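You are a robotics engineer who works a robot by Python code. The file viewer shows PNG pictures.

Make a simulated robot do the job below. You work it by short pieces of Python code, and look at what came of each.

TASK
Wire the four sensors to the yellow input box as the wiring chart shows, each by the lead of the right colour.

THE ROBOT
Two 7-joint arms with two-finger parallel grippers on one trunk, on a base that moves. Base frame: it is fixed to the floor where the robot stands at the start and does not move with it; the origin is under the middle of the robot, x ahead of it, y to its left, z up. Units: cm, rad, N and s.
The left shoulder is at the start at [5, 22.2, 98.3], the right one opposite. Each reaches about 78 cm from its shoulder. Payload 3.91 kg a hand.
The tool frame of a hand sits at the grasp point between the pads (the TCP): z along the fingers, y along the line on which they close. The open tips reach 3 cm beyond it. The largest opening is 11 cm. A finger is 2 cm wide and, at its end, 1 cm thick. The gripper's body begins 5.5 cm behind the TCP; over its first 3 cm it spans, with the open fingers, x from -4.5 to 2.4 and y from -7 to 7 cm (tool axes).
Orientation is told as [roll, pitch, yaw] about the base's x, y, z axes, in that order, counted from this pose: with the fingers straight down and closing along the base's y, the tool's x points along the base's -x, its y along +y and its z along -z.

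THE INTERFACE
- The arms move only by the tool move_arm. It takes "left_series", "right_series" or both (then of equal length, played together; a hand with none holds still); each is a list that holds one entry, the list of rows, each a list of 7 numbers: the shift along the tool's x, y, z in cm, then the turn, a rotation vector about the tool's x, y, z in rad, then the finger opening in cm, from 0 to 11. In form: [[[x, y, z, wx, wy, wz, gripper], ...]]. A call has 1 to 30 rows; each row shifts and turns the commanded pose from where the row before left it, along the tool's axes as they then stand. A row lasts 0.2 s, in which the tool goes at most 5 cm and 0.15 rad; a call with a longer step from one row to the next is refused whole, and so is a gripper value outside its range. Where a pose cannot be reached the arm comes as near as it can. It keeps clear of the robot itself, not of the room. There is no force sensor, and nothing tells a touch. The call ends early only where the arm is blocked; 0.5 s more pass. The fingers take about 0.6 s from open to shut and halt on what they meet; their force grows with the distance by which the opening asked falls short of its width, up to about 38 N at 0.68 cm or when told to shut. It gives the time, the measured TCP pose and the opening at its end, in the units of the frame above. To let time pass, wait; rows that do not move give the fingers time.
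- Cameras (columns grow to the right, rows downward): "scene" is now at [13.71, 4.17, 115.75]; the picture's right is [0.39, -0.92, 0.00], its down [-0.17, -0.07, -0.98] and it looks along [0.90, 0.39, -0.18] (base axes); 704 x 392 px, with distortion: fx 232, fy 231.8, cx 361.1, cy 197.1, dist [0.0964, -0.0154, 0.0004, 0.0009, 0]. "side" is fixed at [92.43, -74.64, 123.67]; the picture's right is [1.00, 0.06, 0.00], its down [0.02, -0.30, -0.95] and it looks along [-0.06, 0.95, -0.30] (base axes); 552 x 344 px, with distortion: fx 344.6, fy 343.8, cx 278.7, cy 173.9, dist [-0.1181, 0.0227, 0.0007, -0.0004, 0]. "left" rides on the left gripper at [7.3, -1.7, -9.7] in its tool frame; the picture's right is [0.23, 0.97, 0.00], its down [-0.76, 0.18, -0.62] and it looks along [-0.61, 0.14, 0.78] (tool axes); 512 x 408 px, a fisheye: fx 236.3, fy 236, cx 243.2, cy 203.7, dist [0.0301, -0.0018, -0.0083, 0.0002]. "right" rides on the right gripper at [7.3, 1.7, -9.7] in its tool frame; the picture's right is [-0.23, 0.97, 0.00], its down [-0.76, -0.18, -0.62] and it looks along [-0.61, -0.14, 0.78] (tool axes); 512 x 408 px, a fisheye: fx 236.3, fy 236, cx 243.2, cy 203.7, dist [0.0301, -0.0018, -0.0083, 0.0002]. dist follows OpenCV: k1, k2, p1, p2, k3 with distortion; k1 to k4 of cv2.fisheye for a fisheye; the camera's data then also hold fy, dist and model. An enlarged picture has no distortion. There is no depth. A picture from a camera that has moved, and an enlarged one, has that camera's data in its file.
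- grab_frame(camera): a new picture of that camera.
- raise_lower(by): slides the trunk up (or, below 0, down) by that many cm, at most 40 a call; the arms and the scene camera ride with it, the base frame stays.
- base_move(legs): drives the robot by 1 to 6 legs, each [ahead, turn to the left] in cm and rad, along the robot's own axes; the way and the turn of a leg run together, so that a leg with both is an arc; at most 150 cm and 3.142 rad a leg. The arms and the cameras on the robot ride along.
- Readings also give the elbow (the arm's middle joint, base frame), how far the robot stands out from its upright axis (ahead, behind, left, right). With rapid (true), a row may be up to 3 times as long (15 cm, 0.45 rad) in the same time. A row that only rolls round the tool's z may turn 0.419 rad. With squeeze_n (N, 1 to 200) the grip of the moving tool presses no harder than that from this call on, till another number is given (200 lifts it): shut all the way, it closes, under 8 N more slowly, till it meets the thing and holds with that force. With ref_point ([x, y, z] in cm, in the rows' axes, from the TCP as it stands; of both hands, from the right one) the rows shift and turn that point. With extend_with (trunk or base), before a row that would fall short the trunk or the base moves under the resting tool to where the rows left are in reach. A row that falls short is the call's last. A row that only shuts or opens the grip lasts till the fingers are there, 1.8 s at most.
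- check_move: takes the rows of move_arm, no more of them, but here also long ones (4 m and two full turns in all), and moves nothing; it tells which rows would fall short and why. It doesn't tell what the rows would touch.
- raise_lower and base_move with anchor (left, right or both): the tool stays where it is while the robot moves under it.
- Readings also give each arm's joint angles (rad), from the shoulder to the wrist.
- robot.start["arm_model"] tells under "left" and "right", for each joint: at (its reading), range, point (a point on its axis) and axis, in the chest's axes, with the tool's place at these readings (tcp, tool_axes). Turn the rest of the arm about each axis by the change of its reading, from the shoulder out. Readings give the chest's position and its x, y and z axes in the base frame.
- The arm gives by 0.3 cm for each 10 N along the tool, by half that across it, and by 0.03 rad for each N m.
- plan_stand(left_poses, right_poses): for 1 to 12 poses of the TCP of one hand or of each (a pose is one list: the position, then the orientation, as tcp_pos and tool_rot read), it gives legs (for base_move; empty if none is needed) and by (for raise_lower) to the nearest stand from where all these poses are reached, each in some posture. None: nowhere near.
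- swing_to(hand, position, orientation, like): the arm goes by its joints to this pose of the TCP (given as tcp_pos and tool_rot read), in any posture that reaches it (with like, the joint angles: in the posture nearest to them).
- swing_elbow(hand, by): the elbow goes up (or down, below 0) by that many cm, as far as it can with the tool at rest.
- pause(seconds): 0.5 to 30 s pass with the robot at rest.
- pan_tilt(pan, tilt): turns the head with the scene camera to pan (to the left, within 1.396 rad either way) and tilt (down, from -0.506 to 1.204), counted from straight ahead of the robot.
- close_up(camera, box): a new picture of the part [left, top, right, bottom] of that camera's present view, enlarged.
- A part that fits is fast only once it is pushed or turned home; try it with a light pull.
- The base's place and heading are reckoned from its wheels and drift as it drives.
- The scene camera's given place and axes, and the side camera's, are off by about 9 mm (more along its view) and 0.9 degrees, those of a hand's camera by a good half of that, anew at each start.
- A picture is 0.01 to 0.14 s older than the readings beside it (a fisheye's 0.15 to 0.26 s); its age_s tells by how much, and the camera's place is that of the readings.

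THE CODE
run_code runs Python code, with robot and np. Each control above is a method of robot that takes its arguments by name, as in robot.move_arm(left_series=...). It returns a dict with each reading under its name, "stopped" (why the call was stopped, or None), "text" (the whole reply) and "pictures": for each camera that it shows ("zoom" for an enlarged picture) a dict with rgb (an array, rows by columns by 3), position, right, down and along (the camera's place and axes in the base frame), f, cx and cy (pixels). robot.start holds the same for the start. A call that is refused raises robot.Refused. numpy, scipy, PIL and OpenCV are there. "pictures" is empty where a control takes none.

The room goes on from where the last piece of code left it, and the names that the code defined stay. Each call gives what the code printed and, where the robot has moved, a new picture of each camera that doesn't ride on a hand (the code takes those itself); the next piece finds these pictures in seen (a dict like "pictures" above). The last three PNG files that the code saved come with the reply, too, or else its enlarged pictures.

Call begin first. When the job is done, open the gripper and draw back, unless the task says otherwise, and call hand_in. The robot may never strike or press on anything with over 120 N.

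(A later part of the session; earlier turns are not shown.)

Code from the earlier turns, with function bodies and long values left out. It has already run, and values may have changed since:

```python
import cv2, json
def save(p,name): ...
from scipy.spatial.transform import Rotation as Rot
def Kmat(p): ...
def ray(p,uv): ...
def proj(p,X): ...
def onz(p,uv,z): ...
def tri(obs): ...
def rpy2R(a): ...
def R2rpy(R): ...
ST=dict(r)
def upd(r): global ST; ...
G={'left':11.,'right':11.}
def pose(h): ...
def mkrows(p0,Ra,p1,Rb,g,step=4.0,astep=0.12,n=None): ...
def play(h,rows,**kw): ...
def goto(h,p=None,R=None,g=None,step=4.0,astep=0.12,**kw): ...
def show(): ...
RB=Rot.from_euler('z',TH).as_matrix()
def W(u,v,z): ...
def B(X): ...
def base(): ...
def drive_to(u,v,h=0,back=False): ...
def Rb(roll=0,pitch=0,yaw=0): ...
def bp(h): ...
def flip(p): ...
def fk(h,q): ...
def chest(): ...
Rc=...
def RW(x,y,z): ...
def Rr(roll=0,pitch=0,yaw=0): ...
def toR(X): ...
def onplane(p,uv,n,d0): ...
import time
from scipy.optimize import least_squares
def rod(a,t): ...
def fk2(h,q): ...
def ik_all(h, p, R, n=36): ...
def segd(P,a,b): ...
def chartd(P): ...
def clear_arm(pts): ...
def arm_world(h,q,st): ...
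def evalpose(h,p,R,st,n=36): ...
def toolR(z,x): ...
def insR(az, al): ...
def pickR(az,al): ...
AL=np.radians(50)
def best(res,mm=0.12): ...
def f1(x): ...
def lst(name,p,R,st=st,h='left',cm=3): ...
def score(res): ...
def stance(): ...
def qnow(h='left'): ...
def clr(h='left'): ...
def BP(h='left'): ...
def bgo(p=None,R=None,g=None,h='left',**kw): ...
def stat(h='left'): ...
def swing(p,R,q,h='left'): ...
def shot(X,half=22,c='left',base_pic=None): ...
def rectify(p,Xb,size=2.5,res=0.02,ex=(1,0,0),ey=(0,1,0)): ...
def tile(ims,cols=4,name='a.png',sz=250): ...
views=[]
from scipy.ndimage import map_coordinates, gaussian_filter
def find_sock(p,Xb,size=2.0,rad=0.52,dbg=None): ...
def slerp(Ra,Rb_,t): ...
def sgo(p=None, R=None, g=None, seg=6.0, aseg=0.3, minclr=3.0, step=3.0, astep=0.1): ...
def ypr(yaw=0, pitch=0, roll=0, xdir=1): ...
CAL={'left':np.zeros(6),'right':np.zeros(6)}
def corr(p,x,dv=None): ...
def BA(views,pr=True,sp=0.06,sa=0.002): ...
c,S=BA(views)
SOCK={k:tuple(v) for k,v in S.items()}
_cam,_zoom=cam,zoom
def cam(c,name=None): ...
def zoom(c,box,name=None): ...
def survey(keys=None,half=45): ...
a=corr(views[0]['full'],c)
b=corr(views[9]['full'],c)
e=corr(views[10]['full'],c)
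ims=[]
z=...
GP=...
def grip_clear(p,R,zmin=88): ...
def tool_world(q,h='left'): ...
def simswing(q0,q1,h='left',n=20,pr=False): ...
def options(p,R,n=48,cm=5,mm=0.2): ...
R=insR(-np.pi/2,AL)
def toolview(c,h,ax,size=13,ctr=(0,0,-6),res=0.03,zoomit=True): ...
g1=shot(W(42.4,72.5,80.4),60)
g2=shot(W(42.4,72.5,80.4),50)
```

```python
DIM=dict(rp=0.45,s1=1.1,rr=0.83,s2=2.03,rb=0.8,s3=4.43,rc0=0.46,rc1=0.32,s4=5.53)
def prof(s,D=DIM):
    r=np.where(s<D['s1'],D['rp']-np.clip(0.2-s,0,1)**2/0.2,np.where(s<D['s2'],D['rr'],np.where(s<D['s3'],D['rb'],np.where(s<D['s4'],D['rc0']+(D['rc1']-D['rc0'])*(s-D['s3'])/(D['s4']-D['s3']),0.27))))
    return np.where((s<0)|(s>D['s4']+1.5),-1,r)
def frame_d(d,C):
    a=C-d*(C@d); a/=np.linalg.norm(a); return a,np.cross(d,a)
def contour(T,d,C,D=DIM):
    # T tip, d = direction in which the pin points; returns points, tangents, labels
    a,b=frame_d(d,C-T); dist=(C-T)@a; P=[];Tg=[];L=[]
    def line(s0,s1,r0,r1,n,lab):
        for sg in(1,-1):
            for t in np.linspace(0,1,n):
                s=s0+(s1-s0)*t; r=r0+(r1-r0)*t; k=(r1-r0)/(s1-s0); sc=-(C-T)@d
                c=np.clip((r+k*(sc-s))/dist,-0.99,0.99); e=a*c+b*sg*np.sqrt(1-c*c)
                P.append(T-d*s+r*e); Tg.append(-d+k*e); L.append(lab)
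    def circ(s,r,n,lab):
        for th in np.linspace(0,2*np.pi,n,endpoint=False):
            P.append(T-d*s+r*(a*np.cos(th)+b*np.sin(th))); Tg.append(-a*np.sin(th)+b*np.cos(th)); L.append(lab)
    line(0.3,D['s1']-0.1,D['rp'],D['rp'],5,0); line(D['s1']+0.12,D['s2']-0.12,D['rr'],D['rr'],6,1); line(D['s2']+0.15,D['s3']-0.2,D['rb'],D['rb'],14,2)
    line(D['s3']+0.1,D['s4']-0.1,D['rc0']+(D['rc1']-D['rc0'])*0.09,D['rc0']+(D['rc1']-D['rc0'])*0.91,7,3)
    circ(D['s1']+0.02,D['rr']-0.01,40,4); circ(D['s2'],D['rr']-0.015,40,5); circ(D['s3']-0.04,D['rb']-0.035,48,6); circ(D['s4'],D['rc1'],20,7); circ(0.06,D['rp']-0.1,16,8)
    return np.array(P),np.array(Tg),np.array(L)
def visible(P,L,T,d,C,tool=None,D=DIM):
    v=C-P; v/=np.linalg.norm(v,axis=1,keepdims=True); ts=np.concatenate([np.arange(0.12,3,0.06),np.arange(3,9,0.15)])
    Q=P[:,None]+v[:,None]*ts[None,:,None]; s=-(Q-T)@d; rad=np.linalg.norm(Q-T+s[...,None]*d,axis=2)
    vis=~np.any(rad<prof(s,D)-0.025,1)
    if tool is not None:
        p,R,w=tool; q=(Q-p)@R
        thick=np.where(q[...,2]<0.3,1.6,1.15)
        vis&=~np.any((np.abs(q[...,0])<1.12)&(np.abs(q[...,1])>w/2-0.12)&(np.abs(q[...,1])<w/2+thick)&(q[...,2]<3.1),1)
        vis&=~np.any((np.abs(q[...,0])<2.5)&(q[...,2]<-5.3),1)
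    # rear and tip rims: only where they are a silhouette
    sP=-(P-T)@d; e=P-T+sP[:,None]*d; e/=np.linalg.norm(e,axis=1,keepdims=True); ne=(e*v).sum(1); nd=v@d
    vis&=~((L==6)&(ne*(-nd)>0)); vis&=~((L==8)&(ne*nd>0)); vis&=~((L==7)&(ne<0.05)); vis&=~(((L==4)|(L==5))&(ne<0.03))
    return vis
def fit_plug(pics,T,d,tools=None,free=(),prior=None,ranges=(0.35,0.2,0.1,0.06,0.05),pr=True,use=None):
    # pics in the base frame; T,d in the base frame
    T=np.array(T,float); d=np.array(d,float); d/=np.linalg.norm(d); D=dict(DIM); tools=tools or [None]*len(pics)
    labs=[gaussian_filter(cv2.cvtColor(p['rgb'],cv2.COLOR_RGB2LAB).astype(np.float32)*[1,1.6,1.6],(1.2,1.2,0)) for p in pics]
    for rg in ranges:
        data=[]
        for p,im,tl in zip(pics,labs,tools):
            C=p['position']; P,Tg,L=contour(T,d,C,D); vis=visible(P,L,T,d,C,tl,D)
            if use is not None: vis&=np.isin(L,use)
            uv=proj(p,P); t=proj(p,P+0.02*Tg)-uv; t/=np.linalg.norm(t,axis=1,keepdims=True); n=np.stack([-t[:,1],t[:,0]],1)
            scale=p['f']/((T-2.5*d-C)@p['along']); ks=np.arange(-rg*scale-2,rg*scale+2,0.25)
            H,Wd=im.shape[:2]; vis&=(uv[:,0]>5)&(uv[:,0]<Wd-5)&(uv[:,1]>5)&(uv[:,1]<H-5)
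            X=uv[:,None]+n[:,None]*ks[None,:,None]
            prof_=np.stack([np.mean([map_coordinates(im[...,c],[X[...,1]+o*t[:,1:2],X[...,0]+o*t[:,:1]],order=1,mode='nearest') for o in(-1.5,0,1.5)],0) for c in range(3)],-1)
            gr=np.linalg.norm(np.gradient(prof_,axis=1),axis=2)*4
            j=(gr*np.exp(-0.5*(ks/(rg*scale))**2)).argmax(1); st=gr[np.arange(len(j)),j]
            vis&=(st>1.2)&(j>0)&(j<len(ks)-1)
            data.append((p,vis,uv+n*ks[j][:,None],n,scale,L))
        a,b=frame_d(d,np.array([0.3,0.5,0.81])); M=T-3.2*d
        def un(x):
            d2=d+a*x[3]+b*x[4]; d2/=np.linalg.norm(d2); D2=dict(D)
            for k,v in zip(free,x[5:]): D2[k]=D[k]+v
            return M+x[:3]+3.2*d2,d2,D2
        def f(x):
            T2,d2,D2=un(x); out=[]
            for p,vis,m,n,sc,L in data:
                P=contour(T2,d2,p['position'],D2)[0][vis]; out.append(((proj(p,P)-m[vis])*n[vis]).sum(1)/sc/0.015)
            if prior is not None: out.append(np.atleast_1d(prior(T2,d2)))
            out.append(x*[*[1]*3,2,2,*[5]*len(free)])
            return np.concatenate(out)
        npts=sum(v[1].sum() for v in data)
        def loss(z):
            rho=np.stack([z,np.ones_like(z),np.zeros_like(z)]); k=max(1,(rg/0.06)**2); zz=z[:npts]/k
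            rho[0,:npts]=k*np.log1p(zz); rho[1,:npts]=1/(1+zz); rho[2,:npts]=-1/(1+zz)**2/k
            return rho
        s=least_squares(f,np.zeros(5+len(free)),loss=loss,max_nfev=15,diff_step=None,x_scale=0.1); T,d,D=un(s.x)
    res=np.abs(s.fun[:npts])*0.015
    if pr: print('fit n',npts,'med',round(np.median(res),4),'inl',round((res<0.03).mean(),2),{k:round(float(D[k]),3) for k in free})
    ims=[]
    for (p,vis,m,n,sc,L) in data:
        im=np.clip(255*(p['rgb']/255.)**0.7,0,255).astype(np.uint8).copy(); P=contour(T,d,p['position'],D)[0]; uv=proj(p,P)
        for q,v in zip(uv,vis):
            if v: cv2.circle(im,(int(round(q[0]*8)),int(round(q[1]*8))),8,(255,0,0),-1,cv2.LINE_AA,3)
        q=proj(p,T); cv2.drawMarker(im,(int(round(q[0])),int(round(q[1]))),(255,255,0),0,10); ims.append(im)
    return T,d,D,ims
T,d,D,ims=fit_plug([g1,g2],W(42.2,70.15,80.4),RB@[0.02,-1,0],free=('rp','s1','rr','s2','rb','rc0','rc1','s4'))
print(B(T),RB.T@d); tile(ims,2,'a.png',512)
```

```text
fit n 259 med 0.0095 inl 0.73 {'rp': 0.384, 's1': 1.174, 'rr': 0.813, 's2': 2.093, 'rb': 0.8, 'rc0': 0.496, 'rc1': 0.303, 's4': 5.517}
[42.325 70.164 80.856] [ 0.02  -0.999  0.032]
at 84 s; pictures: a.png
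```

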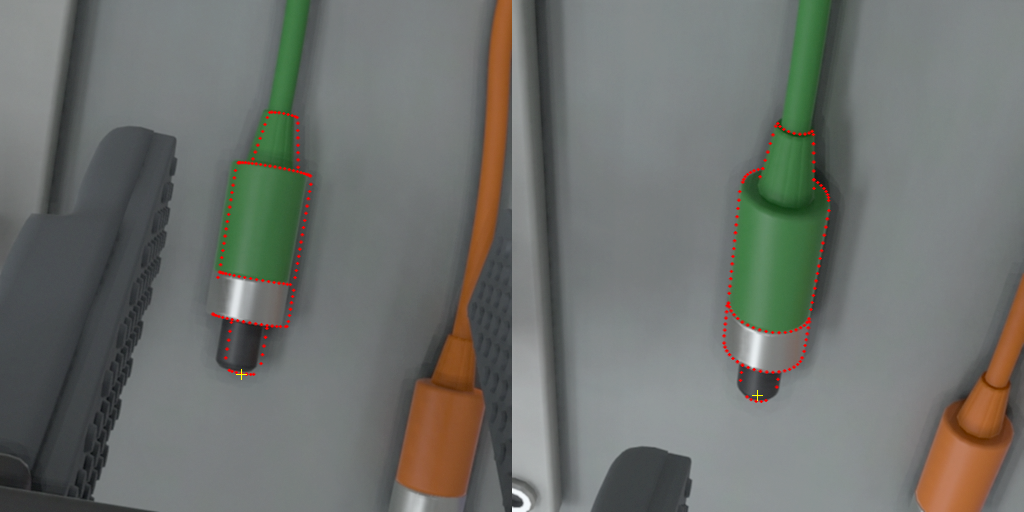

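```python
def BA(views,pr=True,sp=0.06,sa=0.002):
    keys=list(SOCK); obs=[(i,k,d['z'][k],d['det'][k][0]) for i,d in enumerate(views) for k in d['det'] if d['det'][k][1]>0.3 and d['det'][k][3]<0.01]
    loc=[]
    for i,k,z,uv in obs:
        n=np.array([(uv[0]-z['cx'])/z['f'],(uv[1]-z['cy'])/z['f'],1]); loc.append(n/np.linalg.norm(n))
    nv=len(views)
    def f(x):
        c=x[:6];S=x[6:30].reshape(8,3);D=x[30:].reshape(nv,6); out=[]
        cs=[corr(d['full'],c,D[i]) for i,d in enumerate(views)]
        for (i,k,z,uv),n in zip(obs,loc):
            q=cs[i]; d=W(*S[keys.index(k)])-q['position']; d=np.array([d@q['right'],d@q['down'],d@q['along']]); d/=np.linalg.norm(d)
            out+=list((d-n)/0.0003)
        return np.concatenate([out,c[:3]/0.5,c[3:]/0.01,(D[:,:3]/sp).ravel(),(D[:,3:]/sa).ravel()])
    x0=np.concatenate([CAL['left'],np.array([SOCK[k] for k in keys]).ravel(),np.zeros(6*nv)])
    s=least_squares(f,x0); x=s.x; cov=np.linalg.inv(s.jac.T@s.jac); sd=np.sqrt(np.diag(cov))
    if pr:
        print('cal',x[:3],x[3:6]*1000,'sd',sd[:3],sd[3:6]*1000,'rms',np.sqrt(np.mean(s.fun[:3*len(obs)]**2)))
        for j,k in enumerate(keys): print(k,x[6+3*j:9+3*j],sd[6+3*j:9+3*j])
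        print((x[30:].reshape(nv,6)*[1,1,1,1000,1000,1000]).round(2))
    for d,dv in zip(views,x[30:].reshape(nv,6)): d['dv']=dv; d['cam']=corr(d['full'],x[:6],dv)
    return x[:6],{k:x[6+3*j:9+3*j] for j,k in enumerate(keys)}
def recam(z,camd):
    q=dict(z)
    for k in('position','right','down','along'): q[k]=camd[k]
    return q
for d in views[-2:]: print({k:np.round(v[1:],3) for k,v in d['det'].items()})
c,S=BA(views)
for g,v in((g1,views[-2]),(g2,views[-1])):
    T,d,D,ims=fit_plug([recam(g,v['cam'])],W(42.3,70.15,80.5),RB@[0.02,-1,0],free=('rp','s1','rr','s2','rb','rc0','rc1','s4'),prior=lambda T,d:[(T[2]-80.55)/0.01,d[2]/0.002])
    print(B(T),RB.T@d)
T,d,D,ims=fit_plug([recam(g1,views[-2]['cam']),recam(g2,views[-1]['cam'])],W(42.3,70.15,80.5),RB@[0.02,-1,0],free=('rp','s1','rr','s2','rb','rc0','rc1','s4'))
print(B(T),RB.T@d); tile(ims,2,'a.png',512)
```

```text
{'bar': array([0.145, 0.496, 0.004])}
{'bar': array([0.683, 0.494, 0.004])}
cal [ 0.274  0.199 -0.306] [-2.892 -2.766 -0.964] sd [0.102 0.089 0.06 ] [2.562 2.117 1.876] rms 0.28249619519613056
bar [34.895 71.325 86.497] [0.103 0.077 0.106]
cage [34.799 80.793 86.46 ] [0.097 0.072 0.087]
X4 [34.223 88.51  84.388] [0.097 0.081 0.071]
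X3 [34.18  92.726 84.369] [0.097 0.083 0.066]
X2 [34.14  96.94  84.341] [0.098 0.085 0.067]
X1 [ 34.11  101.153  84.333] [0.099 0.086 0.072]
lev [ 34.546 108.89   86.301] [0.102 0.081 0.091]
prox [ 34.474 118.466  86.258] [0.11  0.079 0.146]
[[-0.07 -0.07  0.05 -1.41  1.57  0.61]
 [-0.02 -0.05 -0.01 -0.8   0.71  1.69]
 [ 0.05 -0.03  0.07 -1.83 -0.18  0.48]
 [-0.08  0.12 -0.05  2.71  1.35 -2.34]
 [-0.05 -0.06 -0.02 -0.63  0.6   0.48]
 [ 0.05 -0.03 -0.02 -0.39 -1.07  1.26]
 [ 0.07 -0.07 -0.04 -1.21 -0.96  1.51]
 [-0.    0.05  0.09  2.07 -0.64 -8.07]
 [ 0.09  0.03 -0.05  1.02 -1.13  3.1 ]
 [-0.05  0.09 -0.01  1.03  0.63 -1.94]
 [-0.01  0.04 -0.03  0.66 -0.06  1.48]
 [ 0.   -0.   -0.    0.   -0.   -0.  ]
 [ 0.02 -0.04  0.01 -0.18  0.02  0.39]]
fit n 141 med 0.0035 inl 0.99 {'rp': 0.441, 's1': 1.149, 'rr': 0.83, 's2': 2.083, 'rb': 0.809, 'rc0': 0.499, 'rc1': 0.33, 's4': 5.514}
[42.18  70.184 80.554] [ 0.012 -1.    -0.   ]
fit n 126 med 0.004 inl 0.98 {'rp': 0.457, 's1': 1.139, 'rr': 0.824, 's2': 2.085, 'rb': 0.813, 'rc0': 0.515, 'rc1': 0.305, 's4': 5.615}
[42.34  69.97  80.552] [ 0.018 -1.     0.   ]
fit n 252 med 0.0078 inl 0.87 {'rp': 0.247, 's1': 1.208, 'rr': 0.794, 's2': 2.112, 'rb': 0.802, 'rc0': 0.491, 'rc1': 0.318, 's4': 5.497}
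[42.366 70.159 80.989] [ 0.022 -0.999  0.032]
at 84 s; pictures: a.png
```

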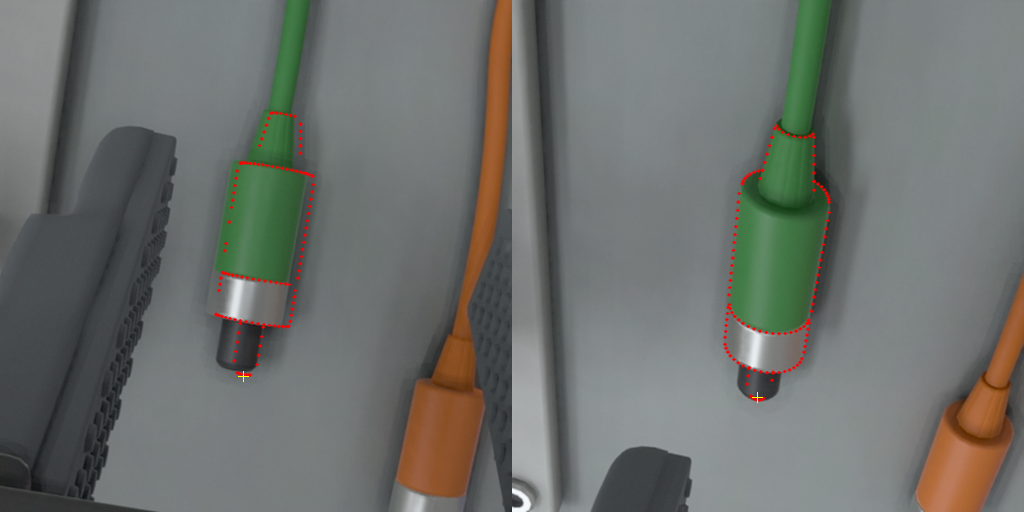

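```python
CAL['left']=c; SOCK={k:tuple(v) for k,v in S.items()}
DIM.update(rp=0.445,s1=1.13,rr=0.817,s2=2.057,rb=0.8,s3=4.37,rc0=0.5,rc1=0.315,s4=5.48)
ZT=80.0; ZP=80.8
GC=np.array([0.42,0,2.52]); SG=3.3
def pick_pose(T,d,al=AL,roll=0.0,dz=0.0):
    az=np.arctan2(d[1],d[0]); R=pickR(az,al); dd=np.array([np.cos(az),np.sin(az),0])
    if roll: R=rod(dd,roll*np.sign(dd[1])*-1)@R
    low=np.cos(al)*1+np.sin(al)*3-0.25*(np.cos(al)+np.sin(al)-1)
    # contact centre on the pad for a plug axis 0.65 above the lowest corner
    h=low-0.65; a=np.array([1,(h-np.cos(al))/np.sin(al)]); b=np.array([max(-1,(h-3*np.sin(al))/np.cos(al)),0]); b[1]=(h-np.cos(al)*b[0])/np.sin(al)
    gc=np.array([(a[0]+b[0])/2,0,(a[1]+b[1])/2])
    c=np.array([T[0],T[1],ZP+dz])-SG*dd
    return c-R@gc,R
def densify(wps,ds=2.5,da=0.12):
    out=[wps[0]]
    for (p0,Ra),(p1,Rb_) in zip(wps[:-1],wps[1:]):
        p0=np.array(p0,float);p1=np.array(p1,float)
        n=max(1,int(np.ceil(max(np.linalg.norm(p1-p0)/ds,np.linalg.norm(Rot.from_matrix(Ra.T@Rb_).as_rotvec())/da))))
        out+=[(p0+(p1-p0)*i/n,slerp(Ra,Rb_,i/n)) for i in range(1,n+1)]
    return out
def plan(wps,st=None,q0=None,n=72,maxstep=0.5):
    st=st or stance(); path=densify(wps); layers=[]
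    for p,R in path:
        res=[x for x in evalpose('left',p,R,st,n) if x[0]>2.5 and x[1]>0.06]
        if not res: return None,('no ik',np.round(p,1))
        Q=np.array([x[2] for x in res]); c=np.array([x[0] for x in res]); m=np.array([x[1] for x in res])
        cost=0.02*np.maximum(0,7-c)**2+3*np.maximum(0,0.4-m)**2+0.5*np.maximum(0,0.35-np.abs(Q[:,5]))**2+0.5*np.maximum(0,0.25-np.abs(Q[:,1]-np.pi/2))**2
        layers.append((Q,cost,c,m))
    J=layers[0][1].copy()
    if q0 is not None:
        dq=np.abs(layers[0][0]-q0); J=J+np.where(dq.max(1)<maxstep,(dq**2).sum(1),1e6)
    back=[]
    for (Qa,*_),(Qb,cb,*_) in zip(layers[:-1],layers[1:]):
        dq=np.abs(Qa[:,None]-Qb[None]); E=np.where(dq.max(2)<maxstep,(dq**2).sum(2),1e6)+J[:,None]
        back.append(E.argmin(0)); J=E.min(0)+cb
    j=J.argmin(); tot=J[j]
    if tot>=1e6: return None,('no continuous path',)
    idx=[j]
    for b in back[::-1]: idx.append(b[idx[-1]])
    idx=idx[::-1]
    out=[(p,R,L[0][i],L[2][i],L[3][i]) for (p,R),L,i in zip(path,layers,idx)]
    return out,(round(float(tot),2),'clr',f1(min(o[3] for o in out)),'margin',round(float(min(o[4] for o in out)),2))
def ins_pose(k,az,above,tip_t=None,d_t=None,al=AL):
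    R=insR(az,al); tip_t=GC+SG*np.array([-np.sin(al),0,np.cos(al)]) if tip_t is None else tip_t
    return np.array(SOCK[k])+[0,0,above]-R@tip_t,R
pp,Rp=pick_pose((42.25,70.15),(0.015,-1)); print(pp)
pi_,Ri=ins_pose('cage',np.pi/2,-1.1); print(pi_)
wps=[(pp+[0,0,6],Rp),(pp,Rp),(pp+[0,0,8],Rp),(pi_+[3,0,6],Ri),(pi_+[0,0,4],Ri),(pi_,Ri)]
s0=stance()
t0=time.time()
for dv in(0,-8):
  for zc in(123.3,117,112):
    o,info=plan(wps,(s0[0],s0[1]+dv,s0[2],zc)); print(dv,zc,info,None if o is None else (o[3][2].round(2),o[-1][2].round(2)))
print(time.time()-t0)
```

```text
[42.181 74.744 82.989]
[34.799 78.593 89.959]
0 123.3 (1.03, 'clr', 4.3, 'margin', 0.2) (array([2.4 , 1.49, 2.09, 1.27, 1.36, 0.94, 0.48]), array([1.61, 0.53, 2.36, 1.5 , 0.21, 0.86, 2.12]))
0 117 (0.7, 'clr', 5.5, 'margin', 0.26) (array([2.5 , 1.29, 1.85, 1.44, 1.45, 1.07, 0.48]), array([ 1.94,  0.59,  2.31,  1.63, -0.14,  0.88,  2.28]))
0 112 (0.63, 'clr', 5.9, 'margin', 0.33) (array([2.53, 1.14, 1.73, 1.54, 1.47, 1.16, 0.51]), array([ 2.19,  0.58,  2.24,  1.7 , -0.33,  0.95,  2.35]))
-8 123.3 (2.64, 'clr', 5.2, 'margin', 0.09) (array([ 1.82,  2.37, -2.47,  1.19,  2.67, -0.74, -1.82]), array([ 0.48,  1.79, -1.57,  1.65,  1.62, -1.36, -0.13]))
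-8 117 (0.69, 'clr', 5.7, 'margin', 0.37) (array([2.31, 1.39, 1.78, 1.37, 1.54, 1.31, 0.41]), array([ 1.95,  0.67,  2.2 ,  1.78, -0.13,  0.66,  2.17]))
-8 112 (0.71, 'clr', 5.4, 'margin', 0.4) (array([2.57, 1.27, 1.5 , 1.48, 1.49, 1.36, 0.43]), array([ 2.16,  0.62,  2.06,  1.85, -0.26,  0.72,  2.19]))
14.260197877883911
at 84 s; pictures: none, as the robot has not moved
```

```python
sgo([43,76,103],ypr(0,0.0)); stat()
upd(robot.raise_lower(by=-9)); stat()
wps=[(pp+[0,0,12],Rp),(pp,Rp),(pp+[0,0,8],Rp),(pi_+[3,0,6],Ri),(pi_+[0,0,4],Ri),(pi_,Ri)]
o,info=plan(wps); print(info)
for x in o: print(x[0].round(1),x[2].round(2),f1(x[3]),round(x[4],2))
simswing(qnow(),o[0][2],pr=True,n=12)
o2,info=plan([BP()]+wps,q0=qnow()); print(info)
if o2:
    for x in o2: print(x[0].round(1),x[2].round(2),f1(x[3]),round(x[4],2))
```

```text
p [ 43.088  76.099 102.91 ] z [-0.003 -0.002 -1.   ] x [ 0.001  1.    -0.002] q [ 0.433  2.244 -1.395  1.576  2.384 -0.892 -0.878] elbow [ 24.  90. 139.] clr 19.5 g 4.97 chest 123.22
p [42.974 76.099 93.83 ] z [-0.004 -0.003 -1.   ] x [ 0.001  1.    -0.003] q [ 0.419  2.243 -1.395  1.576  2.4   -0.883 -0.888] elbow [ 24.  90. 130.] clr 12.5 g 4.97 chest 114.41
(0.67, 'clr', 5.4, 'margin', 0.31)
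[42.2 74.7 95. ] [2.5  0.91 1.56 1.65 1.46 1.37 0.62] 11.7 0.47
[42.2 74.7 92.6] [2.51 0.96 1.6  1.63 1.47 1.32 0.59] 11.1 0.46
[42.2 74.7 90.2] [2.52 1.02 1.65 1.61 1.47 1.26 0.56] 10.3 0.45
[42.2 74.7 87.8] [2.53 1.08 1.69 1.58 1.47 1.21 0.53] 9.5 0.44
[42.2 74.7 85.4] [2.53 1.15 1.73 1.54 1.47 1.16 0.51] 8.6 0.44
[42.2 74.7 83. ] [2.53 1.21 1.78 1.5  1.46 1.11 0.49] 7.6 0.44
[42.2 74.7 85. ] [2.51 1.15 1.75 1.54 1.48 1.16 0.51] 8.3 0.46
[42.2 74.7 87. ] [2.48 1.1  1.72 1.57 1.49 1.21 0.52] 9.1 0.48
[42.2 74.7 89. ] [2.46 1.05 1.69 1.6  1.5  1.27 0.54] 9.7 0.5
[42.2 74.7 91. ] [2.44 1.   1.66 1.62 1.51 1.32 0.57] 10.3 0.53
[41.9 75.  91.3] [2.41 0.93 1.66 1.65 1.46 1.25 0.61] 11.0 0.56
[41.6 75.3 91.7] [2.38 0.87 1.68 1.68 1.4  1.18 0.67] 11.6 0.59
[41.2 75.6 92.1] [2.34 0.81 1.69 1.7  1.34 1.12 0.74] 12.1 0.63
[40.9 75.8 92.4] [2.29 0.75 1.71 1.71 1.27 1.07 0.81] 12.6 0.68
[40.6 76.1 92.8] [2.24 0.7  1.73 1.72 1.2  1.03 0.9 ] 12.9 0.73
[40.3 76.4 93.1] [2.18 0.65 1.75 1.72 1.13 1.01 0.98] 13.2 0.79
[40.  76.7 93.5] [2.12 0.6  1.76 1.72 1.05 0.99 1.07] 13.4 0.8
[39.7 76.9 93.8] [2.05 0.55 1.78 1.71 0.98 0.99 1.16] 12.6 0.79
[39.4 77.2 94.2] [2.05 0.52 1.81 1.7  0.83 0.95 1.29] 12.1 0.76
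[39.1 77.5 94.5] [2.04 0.5  1.84 1.69 0.68 0.93 1.42] 11.4 0.72
[38.7 77.8 94.9] [2.02 0.48 1.88 1.67 0.53 0.93 1.55] 10.6 0.69
[38.4 78.  95.2] [2.   0.47 1.92 1.65 0.4  0.95 1.68] 9.6 0.65
[38.1 78.3 95.6] [1.97 0.46 1.96 1.63 0.27 0.98 1.79] 8.6 0.61
[37.8 78.6 96. ] [1.94 0.45 1.99 1.61 0.16 1.02 1.88] 7.4 0.57
[36.3 78.6 95. ] [2.   0.45 2.06 1.67 0.06 0.98 1.99] 7.1 0.51
[34.8 78.6 94. ] [ 2.06  0.46  2.12  1.72 -0.05  0.94  2.11] 6.6 0.44
[34.8 78.6 92. ] [ 2.05  0.51  2.19  1.7  -0.11  0.92  2.19] 5.9 0.38
[34.8 78.6 90. ] [ 2.04  0.57  2.26  1.67 -0.18  0.91  2.28] 5.4 0.31
0.0 tcp [43. 76. 94.] elb [ 24.  90. 130.] wr [ 43.  76. 113.] 2.9
0.09 tcp [ 42.  58. 100.] elb [ 26.  91. 126.] wr [ 41.  68. 116.] 7.7
0.18 tcp [ 39.  46. 115.] elb [ 28.  90. 123.] wr [ 37.  63. 123.] 8.7
0.27 tcp [ 35.  44. 135.] elb [ 29.  89. 120.] wr [ 34.  63. 132.] 6.9
0.36 tcp [ 31.  55. 154.] elb [ 29.  87. 118.] wr [ 31.  68. 140.] 5.5
0.45 tcp [ 30.  75. 164.] elb [ 29.  85. 117.] wr [ 30.  77. 145.] 4.7
0.55 tcp [ 33.  97. 161.] elb [ 29.  82. 116.] wr [ 31.  88. 145.] 4.4
0.64 tcp [ 37. 114. 147.] elb [ 29.  79. 117.] wr [ 32.  97. 140.] 4.8
0.73 tcp [ 42. 119. 126.] elb [ 28.  77. 118.] wr [ 35. 102. 131.] 5.8
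0.82 tcp [ 46. 111. 107.] elb [ 27.  75. 121.] wr [ 38. 102. 122.] 7.5
0.91 tcp [46. 94. 96.] elb [ 26.  74. 124.] wr [ 41.  96. 114.] 2.9
1.0 tcp [42. 75. 95.] elb [ 24.  73. 128.] wr [ 42.  87. 110.] 4.0
(3.4, 'clr', 3.2, 'margin', 0.16)
[43.  76.1 93.8] [ 0.46  2.24 -1.4   1.58  2.35 -0.9  -0.85] 12.3 0.33
[42.8 75.9 94. ] [ 0.59  2.26 -1.47  1.6   2.39 -0.86 -0.91] 12.2 0.3
[42.7 75.6 94.2] [ 0.7   2.29 -1.54  1.62  2.43 -0.81 -0.99] 12.0 0.27
[42.6 75.4 94.4] [ 0.8   2.32 -1.6   1.64  2.5  -0.77 -1.07] 11.8 0.24
[42.4 75.2 94.6] [ 0.9   2.35 -1.66  1.65  2.58 -0.74 -1.18] 11.4 0.22
[42.3 75.  94.8] [ 1.07  2.38 -1.72  1.65  2.56 -0.75 -1.22] 10.3 0.18
[42.2 74.7 95. ] [ 1.15  2.41 -1.77  1.65  2.67 -0.73 -1.34] 9.6 0.16
[42.2 74.7 92.6] [ 1.24  2.39 -1.84  1.63  2.6  -0.71 -1.33] 8.1 0.18
[42.2 74.7 90.2] [ 1.26  2.35 -1.92  1.61  2.66 -0.66 -1.4 ] 7.5 0.21
[42.2 74.7 87.8] [ 1.36  2.33 -1.99  1.58  2.59 -0.65 -1.4 ] 5.8 0.23
[42.2 74.7 85.4] [ 1.39  2.29 -2.08  1.54  2.66 -0.62 -1.48] 5.0 0.2
[42.2 74.7 83. ] [ 1.5   2.28 -2.16  1.5   2.6  -0.61 -1.48] 3.2 0.26
[42.2 74.7 85. ] [ 1.4   2.29 -2.09  1.54  2.67 -0.61 -1.5 ] 4.9 0.19
[42.2 74.7 87. ] [ 1.37  2.32 -2.02  1.57  2.61 -0.64 -1.42] 5.6 0.25
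[42.2 74.7 89. ] [ 1.35  2.35 -1.95  1.6   2.56 -0.67 -1.36] 6.1 0.21
[42.2 74.7 91. ] [ 1.25  2.36 -1.89  1.62  2.64 -0.68 -1.38] 7.7 0.2
[41.9 75.  91.3] [ 1.09  2.34 -1.82  1.65  2.62 -0.66 -1.3 ] 9.5 0.23
[41.6 75.3 91.7] [ 1.01  2.33 -1.75  1.68  2.48 -0.68 -1.13] 10.3 0.23
[41.2 75.6 92.1] [ 0.93  2.32 -1.68  1.7   2.36 -0.73 -0.99] 10.9 0.25
[40.9 75.8 92.4] [ 0.84  2.31 -1.6   1.71  2.28 -0.78 -0.87] 11.4 0.26
[40.6 76.1 92.8] [ 0.74  2.29 -1.53  1.72  2.21 -0.83 -0.77] 11.8 0.27
[40.3 76.4 93.1] [ 0.64  2.28 -1.46  1.72  2.17 -0.89 -0.7 ] 12.2 0.29
[40.  76.7 93.5] [ 0.63  2.25 -1.4   1.72  2.06 -1.01 -0.59] 11.9 0.32
[39.7 76.9 93.8] [ 0.61  2.22 -1.34  1.71  1.99 -1.13 -0.52] 11.7 0.35
[39.4 77.2 94.2] [ 0.48  2.2  -1.26  1.7   1.99 -1.18 -0.48] 11.9 0.36
[39.1 77.5 94.5] [ 0.33  2.19 -1.18  1.69  2.   -1.24 -0.46] 12.1 0.38
[38.7 77.8 94.9] [ 0.29  2.15 -1.12  1.67  1.96 -1.35 -0.41] 11.8 0.41
[38.4 78.  95.2] [ 0.23  2.12 -1.06  1.65  1.92 -1.45 -0.38] 11.5 0.45
[38.1 78.3 95.6] [ 0.17  2.08 -1.    1.63  1.89 -1.55 -0.35] 11.1 0.45
[37.8 78.6 96. ] [ 0.09  2.05 -0.93  1.61  1.86 -1.65 -0.32] 10.6 0.36
[36.3 78.6 95. ] [ 0.11  2.04 -0.94  1.67  1.85 -1.64 -0.26] 10.5 0.37
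[34.8 78.6 94. ] [ 0.12  2.03 -0.95  1.72  1.85 -1.63 -0.2 ] 10.3 0.38
[34.8 78.6 92. ] [ 0.05  1.99 -0.92  1.7   1.84 -1.58 -0.19] 9.7 0.43
[34.8 78.6 90. ] [-0.03  1.95 -0.89  1.67  1.84 -1.54 -0.17] 9.1 0.47
at 88 s; pictures: scene, side
```

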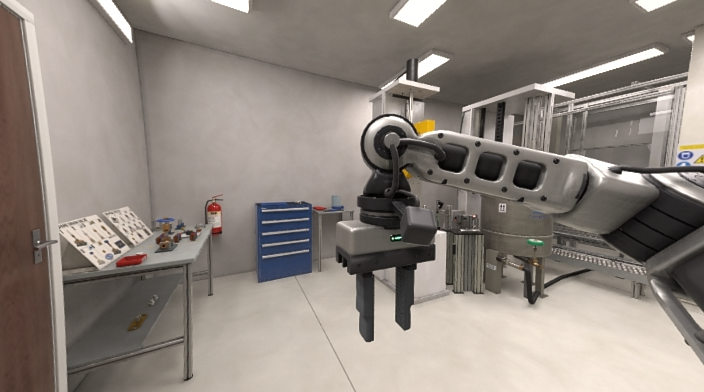

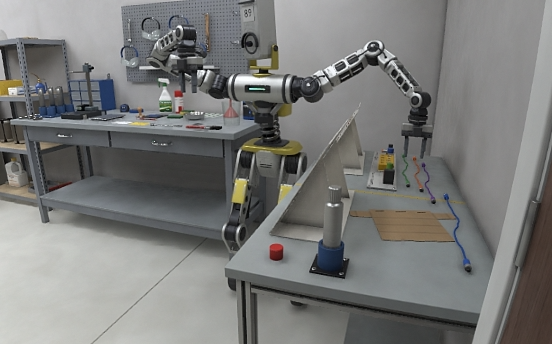

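```python
_evalpose=evalpose
FILT=[lambda q:True]
def evalpose(h,p,R,st,n=36): return [x for x in _evalpose(h,p,R,st,n) if FILT[0](x[2])]
famA=lambda q:q[2]<0.3 and q[1]>1.0
def planf(wps,filt,**kw):
    FILT[0]=filt
    try: return plan(wps,**kw)
    finally: FILT[0]=lambda q:True
def jmove(q1,maxd=0.7,minclr=2.5,dry=False):
    q0=qnow(); q1=np.array(q1,float)
    c=simswing(q0,q1,pr=dry,n=14)
    if dry: return c
    if c<minclr: simswing(q0,q1,pr=True,n=14); raise RuntimeError('clearance %.1f'%c)
    n=int(np.ceil(np.abs(q1-q0).max()/maxd))
    for i in range(1,n+1):
        q=q0+(q1-q0)*i/n; p,R=tool_world(q); r=swing(p,R,q)
        if r.get('stopped') or np.abs(qnow()-q).max()>0.3: print('differs',q,qnow()); raise RuntimeError('posture')
    stat()
def pr_plan(o,info):
    print(info)
    if o:
        for x in (o[0],o[len(o)//2],o[-1]): print('  ',x[0].round(1),x[2].round(2),f1(x[3]),round(x[4],2))
o,info=planf([(pp+[0,0,14],Rp),(pp,Rp)],lambda q:famA(q) and q[5]>0); pr_plan(o,info)
o2,info=planf([(pi_+[0,0,8],Ri),(pi_,Ri)],lambda q:famA(q) and q[5]<0); pr_plan(o2,info)
jmove(o[0][2],dry=True)
print(); simswing(o[0][2],o2[0][2],pr=True,n=12)
```

```text
(0.1, 'clr', 7.9, 'margin', 0.29)
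   [42.2 74.7 97. ] [-0.57  2.27 -1.63  1.66  1.41  1.37  0.65] 12.5 0.29
   [42.2 74.7 90. ] [-0.51  2.11 -1.53  1.61  1.41  1.2   0.57] 10.6 0.45
   [42.2 74.7 83. ] [-0.45  1.92 -1.45  1.5   1.39  1.05  0.5 ] 7.9 0.65
(0.04, 'clr', 9.6, 'margin', 0.39)
   [34.8 78.6 98. ] [ 0.02  2.18 -0.9   1.75  1.96 -1.59 -0.28] 11.3 0.39
   [34.8 78.6 94. ] [-0.1   2.11 -0.87  1.72  1.96 -1.5  -0.25] 10.7 0.46
   [34.8 78.6 90. ] [-0.16  1.99 -0.83  1.67  1.9  -1.48 -0.19] 9.6 0.53
0.0 tcp [43. 76. 94.] elb [ 24.  90. 130.] wr [ 43.  76. 113.] 2.9
0.08 tcp [46. 77. 93.] elb [ 24.  89. 131.] wr [ 43.  77. 112.] 1.4
0.15 tcp [49. 78. 93.] elb [ 24.  88. 131.] wr [ 43.  78. 111.] 0.5
0.23 tcp [51. 78. 94.] elb [ 24.  86. 131.] wr [ 43.  78. 111.] 0.2
0.31 tcp [53. 78. 94.] elb [ 24.  85. 132.] wr [ 43.  79. 110.] 0.3
0.38 tcp [54. 78. 95.] elb [ 24.  84. 132.] wr [ 43.  80. 110.] 0.6
0.46 tcp [55. 77. 96.] elb [ 24.  83. 132.] wr [ 43.  81. 110.] 1.1
0.54 tcp [54. 76. 96.] elb [ 24.  81. 132.] wr [ 43.  82. 110.] 1.5
0.62 tcp [54. 76. 96.] elb [ 24.  80. 132.] wr [ 43.  83. 110.] 1.9
0.69 tcp [52. 75. 96.] elb [ 24.  79. 131.] wr [ 42.  84. 110.] 2.3
0.77 tcp [50. 74. 96.] elb [ 24.  78. 131.] wr [ 42.  85. 110.] 2.7
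0.85 tcp [48. 74. 96.] elb [ 24.  76. 131.] wr [ 42.  85. 110.] 3.4
0.92 tcp [45. 74. 97.] elb [ 23.  75. 130.] wr [ 42.  86. 111.] 4.5
1.0 tcp [42. 75. 97.] elb [ 23.  74. 129.] wr [ 42.  87. 112.] 6.0

0.0 tcp [42. 75. 97.] elb [ 23.  74. 129.] wr [ 42.  87. 112.] 6.0
0.09 tcp [45. 75. 94.] elb [ 24.  75. 130.] wr [ 42.  85. 110.] 2.5
0.18 tcp [47. 75. 92.] elb [ 24.  76. 130.] wr [ 41.  83. 108.] -0.3
0.27 tcp [48. 75. 91.] elb [ 24.  76. 130.] wr [ 41.  81. 107.] -2.4
0.36 tcp [49. 76. 90.] elb [ 24.  77. 130.] wr [ 40.  79. 106.] -3.8
0.45 tcp [49. 76. 89.] elb [ 24.  78. 130.] wr [ 40.  77. 106.] -4.5
0.55 tcp [48. 77. 89.] elb [ 24.  79. 130.] wr [ 39.  75. 106.] -4.7
0.64 tcp [46. 78. 89.] elb [ 25.  80. 130.] wr [ 38.  72. 106.] -4.2
0.73 tcp [44. 78. 90.] elb [ 25.  80. 130.] wr [ 38.  70. 107.] -2.9
0.82 tcp [41. 78. 92.] elb [ 25.  81. 130.] wr [ 37.  68. 107.] -0.6
0.91 tcp [38. 79. 95.] elb [ 25.  82. 130.] wr [ 36.  66. 109.] 2.8
1.0 tcp [35. 79. 98.] elb [ 25.  83. 130.] wr [ 35.  64. 110.] 6.6
at 88 s; pictures: none, as the robot has not moved
```

```python
sgo([43,76,100]); 
o,info=planf([(pp+[0,0,17],Rp),(pp,Rp)],lambda q:famA(q) and q[5]>0); pr_plan(o,info)
jmove(o[0][2])
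sgo(pp+[0,0,10],Rp,g=3.6); stat()
sgo(pp+[0,0,4],Rp); stat()
def toolof(pic):
    # tool pose that goes with a (corrected) picture
    Rc=np.stack([pic['right'],pic['down'],pic['along']],1); Rt=Rc@HE_R.T; return pic['position']-Rt@HE_t,Rt
upd(robot.pause(seconds=0.5))
raw=_cam('left'); p_,R_=pose('left'); Rc=np.stack([raw['right'],raw['down'],raw['along']],1)
print(R_.T@(raw['position']-p_),R_.T@Rc)
est=[(v['pose'][1].T@(corr(v['full'],CAL['left'])['position']-v['pose'][0]),v['pose'][1].T@np.stack([corr(v['full'],CAL['left'])[k] for k in('right','down','along')],1)) for v in views]
HE_t=np.mean([e[0] for e in est],0); HE_R=Rot.from_matrix([e[1] for e in est]).mean().as_matrix(); print(HE_t,np.std([e[0] for e in est],0))
def draw_fingers(im,pic,w):
    p,R=toolof(pic)
    for sg in(-1,1):
        P=np.array([[1,0,-2],[1,0,3],[-1,0,3],[-1,0,-2]],float); P[:,1]=sg*w/2
        uv=proj(pic,p+P@R.T); cv2.polylines(im,[np.round(uv*8).astype(np.int32)],False,(0,255,255),1,cv2.LINE_AA,3)
    return im
z=zoom('left',[150,40,350,240]); 
T,d,D,ims=fit_plug([z],W(42.25,70.15,80.8),RB@[0.015,-1,0],tools=[(*toolof(z),ST['left_grip_width'])],prior=lambda T,d:[(T[2]-ZP)/0.3,d[2]/0.003])
print(B(T),RB.T@d); save(draw_fingers(ims[0],z,ST['left_grip_width']),'a.png'); cam('left','b.png');
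```

```text
(0.2, 'clr', 7.2, 'margin', 0.24)
   [ 42.2  74.7 100. ] [-0.75  2.32 -1.67  1.66  1.51  1.56  0.68] 12.4 0.24
   [42.2 74.7 90.3] [-0.73  2.13 -1.46  1.61  1.53  1.33  0.56] 9.9 0.42
   [42.2 74.7 83. ] [-0.77  1.94 -1.28  1.5   1.53  1.17  0.49] 7.2 0.38
0.0 tcp [ 43.  76. 100.] elb [ 22.  91. 132.] wr [ 43.  76. 119.] 9.0
0.08 tcp [46. 77. 99.] elb [ 22.  90. 133.] wr [ 43.  76. 118.] 6.9
0.15 tcp [49. 78. 99.] elb [ 22.  88. 133.] wr [ 43.  77. 117.] 5.6
0.23 tcp [52. 78. 99.] elb [ 22.  86. 134.] wr [ 43.  78. 115.] 4.8
0.31 tcp [54. 78. 99.] elb [ 22.  85. 134.] wr [ 43.  78. 115.] 2.9
0.38 tcp [55. 77. 99.] elb [ 22.  83. 134.] wr [ 43.  79. 114.] 1.7
0.46 tcp [ 56.  77. 100.] elb [ 22.  81. 133.] wr [ 43.  80. 113.] 1.2
0.54 tcp [ 56.  76. 100.] elb [ 22.  79. 133.] wr [ 43.  81. 113.] 1.3
0.62 tcp [ 55.  75. 100.] elb [ 22.  78. 133.] wr [ 43.  82. 113.] 2.1
0.69 tcp [ 53.  74. 100.] elb [ 22.  76. 132.] wr [ 43.  83. 113.] 3.6
0.77 tcp [51. 74. 99.] elb [ 22.  75. 131.] wr [ 43.  84. 113.] 5.7
0.85 tcp [48. 74. 99.] elb [ 22.  73. 130.] wr [ 42.  85. 113.] 6.2
0.92 tcp [45. 74. 99.] elb [ 22.  72. 129.] wr [ 42.  86. 114.] 7.3
1.0 tcp [ 42.  75. 100.] elb [ 22.  71. 128.] wr [ 42.  87. 115.] 9.0
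Traceback (most recent call last):
  File "code34", line 4, in <module>
    jmove(o[0][2])
    ~~~~~^^^^^^^^^
  File "code33", line 14, in jmove
    if c<minclr: simswing(q0,q1,pr=True,n=14); raise RuntimeError('clearance %.1f'%c)
                                               ^^^^^^^^^^^^^^^^^^^^^^^^^^^^^^^^^^^^^^
RuntimeError: clearance 1.2
at 90 s; pictures: scene, side
```

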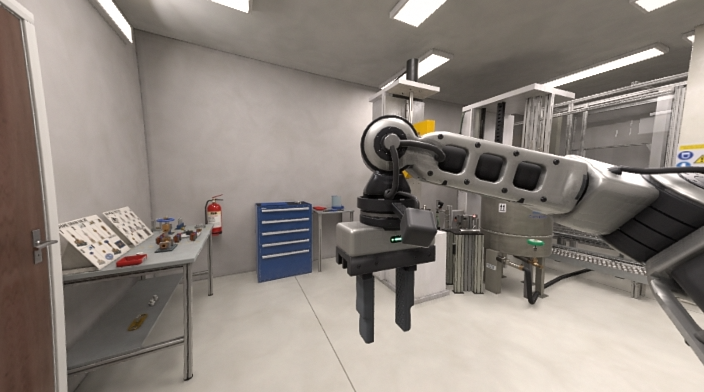

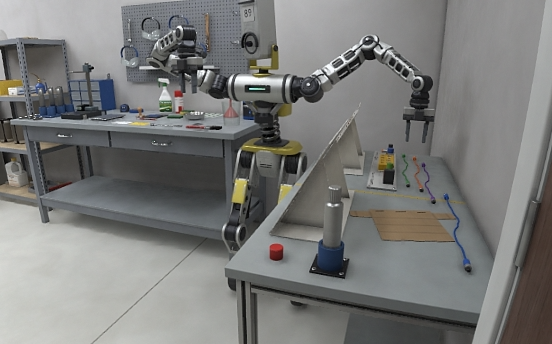

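```python
def grip_clear(p,R,zmin=88):
    g=GP.copy(); g[:4,1]=np.sign(g[:4,1])*(ST['left_grip_width']/2+1.2); P=p+g@R.T
    return min(chartd(P).min(),(63-P[:,0]).min(),(P[:,2]-zmin).min())
sgo([40,76,99],g=3.6)
o,info=planf([(pp+[-2,0,15],Rp),(pp+[0,0,10],Rp),(pp,Rp)],lambda q:famA(q) and q[5]>0 and q[0]>-0.6); pr_plan(o,info)
jmove(o[0][2])
sgo(pp+[0,0,10],Rp); stat()
sgo(pp+[0,0,4],Rp); stat()
def toolof(pic):
    Rc=np.stack([pic['right'],pic['down'],pic['along']],1); Rt=Rc@HE_R.T; return pic['position']-Rt@HE_t,Rt
upd(robot.pause(seconds=0.5))
raw=_cam('left'); p_,R_=pose('left'); Rc=np.stack([raw['right'],raw['down'],raw['along']],1)
print(R_.T@(raw['position']-p_),R_.T@Rc)
est=[(v['pose'][1].T@(corr(v['full'],CAL['left'])['position']-v['pose'][0]),v['pose'][1].T@np.stack([corr(v['full'],CAL['left'])[k] for k in('right','down','along')],1)) for v in views]
HE_t=np.mean([e[0] for e in est],0); HE_R=Rot.from_matrix([e[1] for e in est]).mean().as_matrix(); print(HE_t,np.std([e[0] for e in est],0))
def draw_fingers(im,pic,w):
    p,R=toolof(pic)
    for sg in(-1,1):
        P=np.array([[1,0,-2],[1,0,3],[-1,0,3],[-1,0,-2]],float); P[:,1]=sg*w/2
        uv=proj(pic,p+P@R.T); cv2.polylines(im,[np.round(uv*8).astype(np.int32)],False,(0,255,255),1,cv2.LINE_AA,3)
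    return im
z=zoom('left',[150,40,350,240]); 
T,d,D,ims=fit_plug([z],W(42.25,70.15,80.8),RB@[0.015,-1,0],tools=[(*toolof(z),ST['left_grip_width'])],prior=lambda T,d:[(T[2]-ZP)/0.3,d[2]/0.003])
print(B(T),RB.T@d); save(draw_fingers(ims[0],z,ST['left_grip_width']),'a.png'); cam('left','b.png');
```

```text
(0.21, 'clr', 7.9, 'margin', 0.23)
   [40.2 74.7 98. ] [-0.59  2.34 -1.64  1.76  1.42  1.39  0.61] 13.2 0.23
   [42.2 74.7 90.5] [-0.49  2.13 -1.54  1.61  1.4   1.2   0.57] 10.8 0.44
   [42.2 74.7 83. ] [-0.45  1.92 -1.45  1.5   1.39  1.05  0.5 ] 7.9 0.65
p [40.213 74.734 97.87 ] z [ 0.012 -0.641 -0.767] x [-0.012  0.767 -0.641] q [-0.513  2.339 -1.655  1.759  1.381  1.335  0.62 ] elbow [ 22.  74. 131.] clr 13.4 g 3.58 chest 114.44
p [42.127 74.897 92.99 ] z [ 0.007 -0.643 -0.766] x [-0.011  0.766 -0.643] q [-0.504  2.183 -1.581  1.632  1.393  1.257  0.606] elbow [ 25.  76. 128.] clr 11.6 g 3.58 chest 114.44
p [42.077 74.698 87.08 ] z [ 0.009 -0.644 -0.765] x [-0.01   0.765 -0.644] q [-0.524  2.032 -1.475  1.567  1.428  1.154  0.527] elbow [ 27.  77. 125.] clr 9.4 g 3.58 chest 114.43
[ 7.426 -1.622 -9.717] [[ 0.227 -0.763 -0.605]
 [ 0.974  0.178  0.141]
 [ 0.001 -0.621  0.784]]
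[  7.374  -1.39  -10.106] [0.083 0.075 0.072]
fit n 119 med 0.0008 inl 0.98 {}
[42.397 70.247 80.653] [ 0.017 -1.     0.001]
at 99 s; pictures: scene, side, a.png, b.png
```

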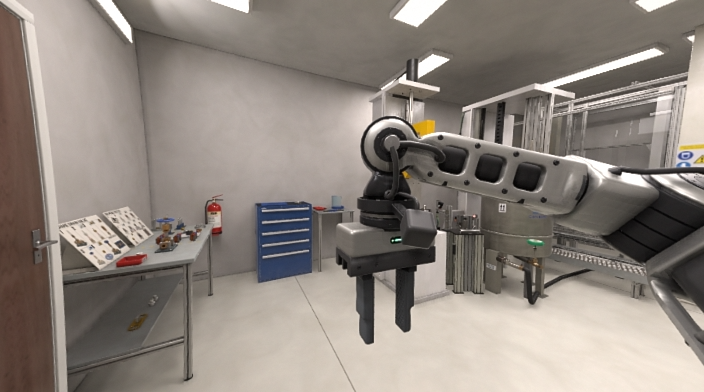

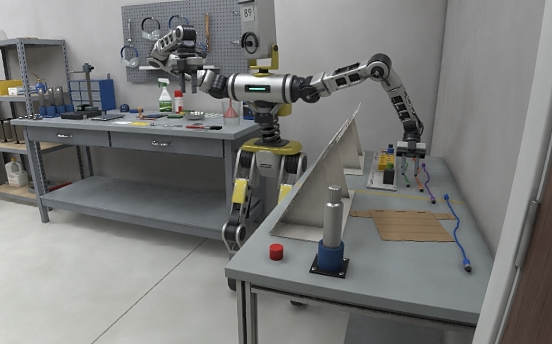

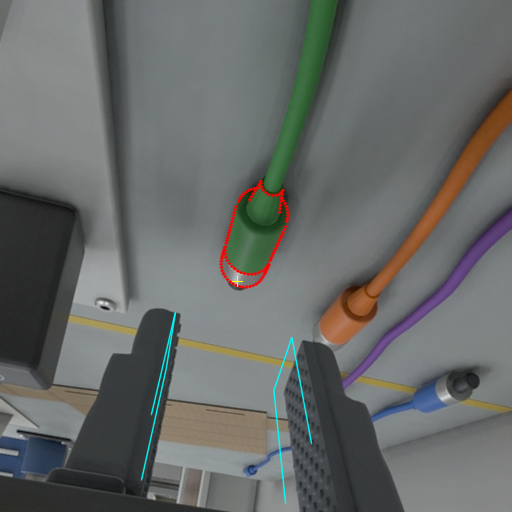

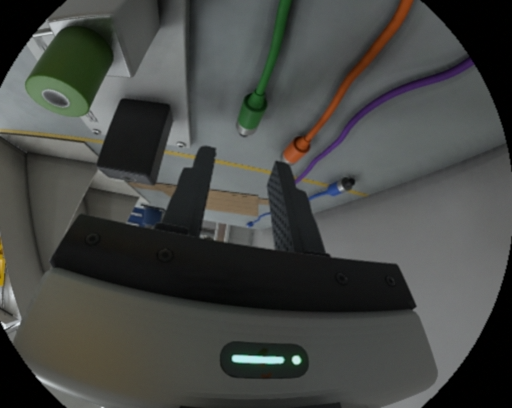

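```python
def rel(dp=(0,0,0),rv=(0,0,0),g=None,n=None,R=None,**kw):
    # relative move of the left hand; dp and rv in bench axes
    if g is not None: G['left']=g
    R=BP()[1] if R is None else R; dp=np.array(dp,float); Rn=Rot.from_rotvec(rv).as_matrix()@R
    rows=mkrows(np.zeros(3),R,dp,Rn,G['left'],step=1.5,astep=0.06,n=n)
    return play('left',rows,**kw)
def settle(t=0.5): upd(robot.pause(seconds=t))
def intool(pic,T,d):
    p,R=toolof(pic); return R.T@(T-p),R.T@d
pp,Rp=pick_pose(B(T),RB.T@d,dz=-0.03)
tp,tR=toolof(z); print('now',B(tp),BP()[0],'aim',pp)
dp=pp+[0.2,0,0]-B(tp)
rel(dp+[0,0,1.0]); settle(); stat()
z=zoom('left',[170,70,330,230]); 
T,d,D,ims=fit_plug([z],T,d,tools=[(*toolof(z),ST['left_grip_width'])],prior=lambda T,d:[(T[2]-ZP)/0.3,d[2]/0.003])
print(B(T),RB.T@d,intool(z,T,d),B(toolof(z)[0])); save(draw_fingers(ims[0],z,ST['left_grip_width']),'a.png'); cam('left','b.png'); zoom('side',[365,130,455,200],'c.png');
```

```text
now [42.126 74.83  86.918] [42.11  74.727 87.06 ] aim [42.318 74.841 82.959]
p [42.336 74.736 84.13 ] z [ 0.01  -0.643 -0.765] x [-0.011  0.765 -0.643] q [-0.518  1.944 -1.429  1.499  1.419  1.101  0.515] elbow [ 28.  78. 122.] clr 8.1 g 3.58 chest 114.43
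fit n 115 med 0.0038 inl 1.0 {}
[42.35  70.269 80.879] [ 0.019 -1.     0.002] (array([-1.375, -0.162,  5.459]), array([-0.767,  0.004,  0.642])) [42.443 74.835 84.174]
at 101 s; pictures: scene, side, a.png, b.png, c.png
```

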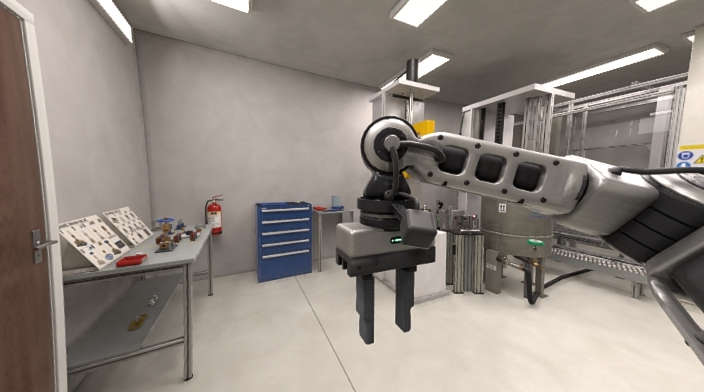

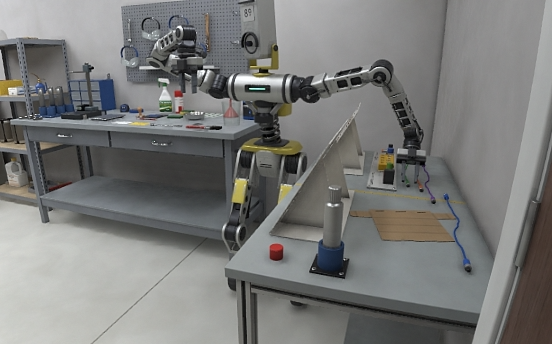

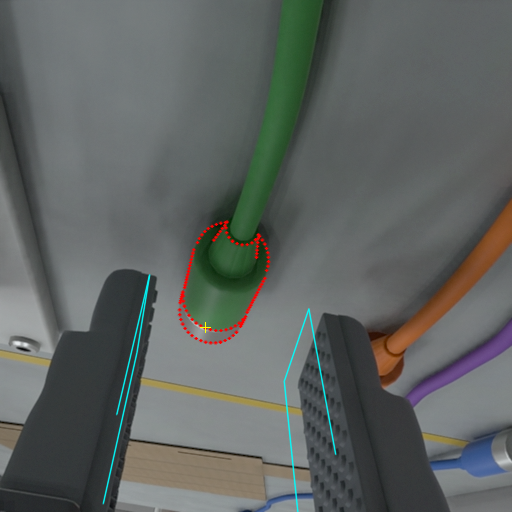

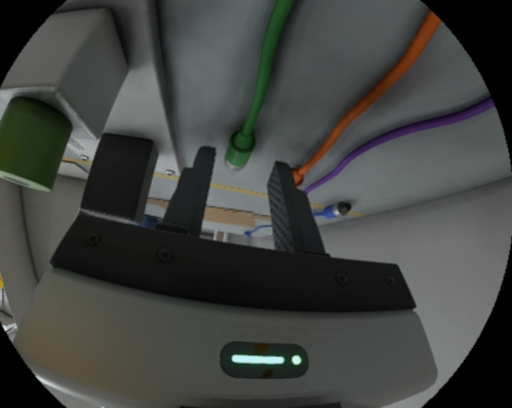

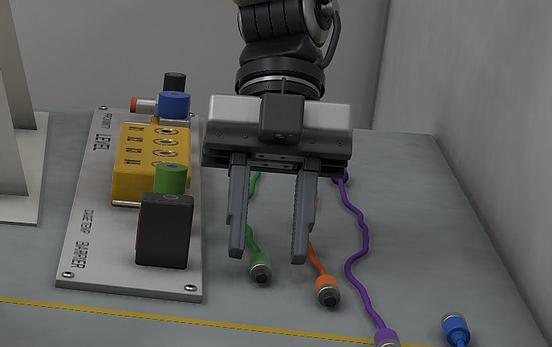

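```python
rel([0,0,-1.1]); settle(); stat()
zs=zoom('side',[385,150,445,196],'c.png')
rel(g=0.0,n=1); rel(n=3); stat()
z=zoom('left',[180,100,310,230]); 
def fit_hand(z,tt,dt,pr=True,w=None,yprior=None,**kw):
    p,R=toolof(z); w=1.6 if w is None else w
    def prior(T,d):
        t=R.T@(T-p); dd=R.T@d; c=t-SG*dd
        return [dd[1]/0.02]+([(c[1]-yprior)/0.02] if yprior is not None else [])
    T,d,D,ims=fit_plug([z],p+R@tt,R@dt,tools=[(p,R,w)],prior=prior,pr=pr,**kw)
    t,dd=intool(z,T,d)
    if pr: print('tip',t,'dir',dd,'alpha',f1(np.degrees(np.arctan2(-dd[0],dd[2]))),'centre',t-SG*dd)
    return t,dd,draw_fingers(ims[0],z,w)
dt=np.array([-np.sin(AL),0,np.cos(AL)]); tt=GC+SG*dt+[0,0.15,0]
tt,dt,im=fit_hand(z,tt,dt); save(im,'a.png')
zoom('side',[385,150,445,196],'b.png');
```

```text
p [42.469 74.741 83.03 ] z [ 0.01  -0.643 -0.765] x [-0.011  0.765 -0.643] q [-0.517  1.913 -1.414  1.478  1.415  1.082  0.508] elbow [ 28.  79. 121.] clr 7.6 g 3.58 chest 114.43
p [42.469 74.741 83.03 ] z [ 0.009 -0.643 -0.765] x [-0.011  0.765 -0.643] q [-0.517  1.913 -1.414  1.478  1.415  1.082  0.508] elbow [ 28.  79. 121.] clr 7.6 g 1.45 chest 114.43
fit n 76 med 0.0067 inl 0.87 {}
tip [-1.964  0.231  4.49 ] dir [-0.768 -0.008  0.641] alpha 50.1 centre [0.569 0.257 2.375]
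at 103 s; pictures: scene, side, c.png, a.png, b.png
```

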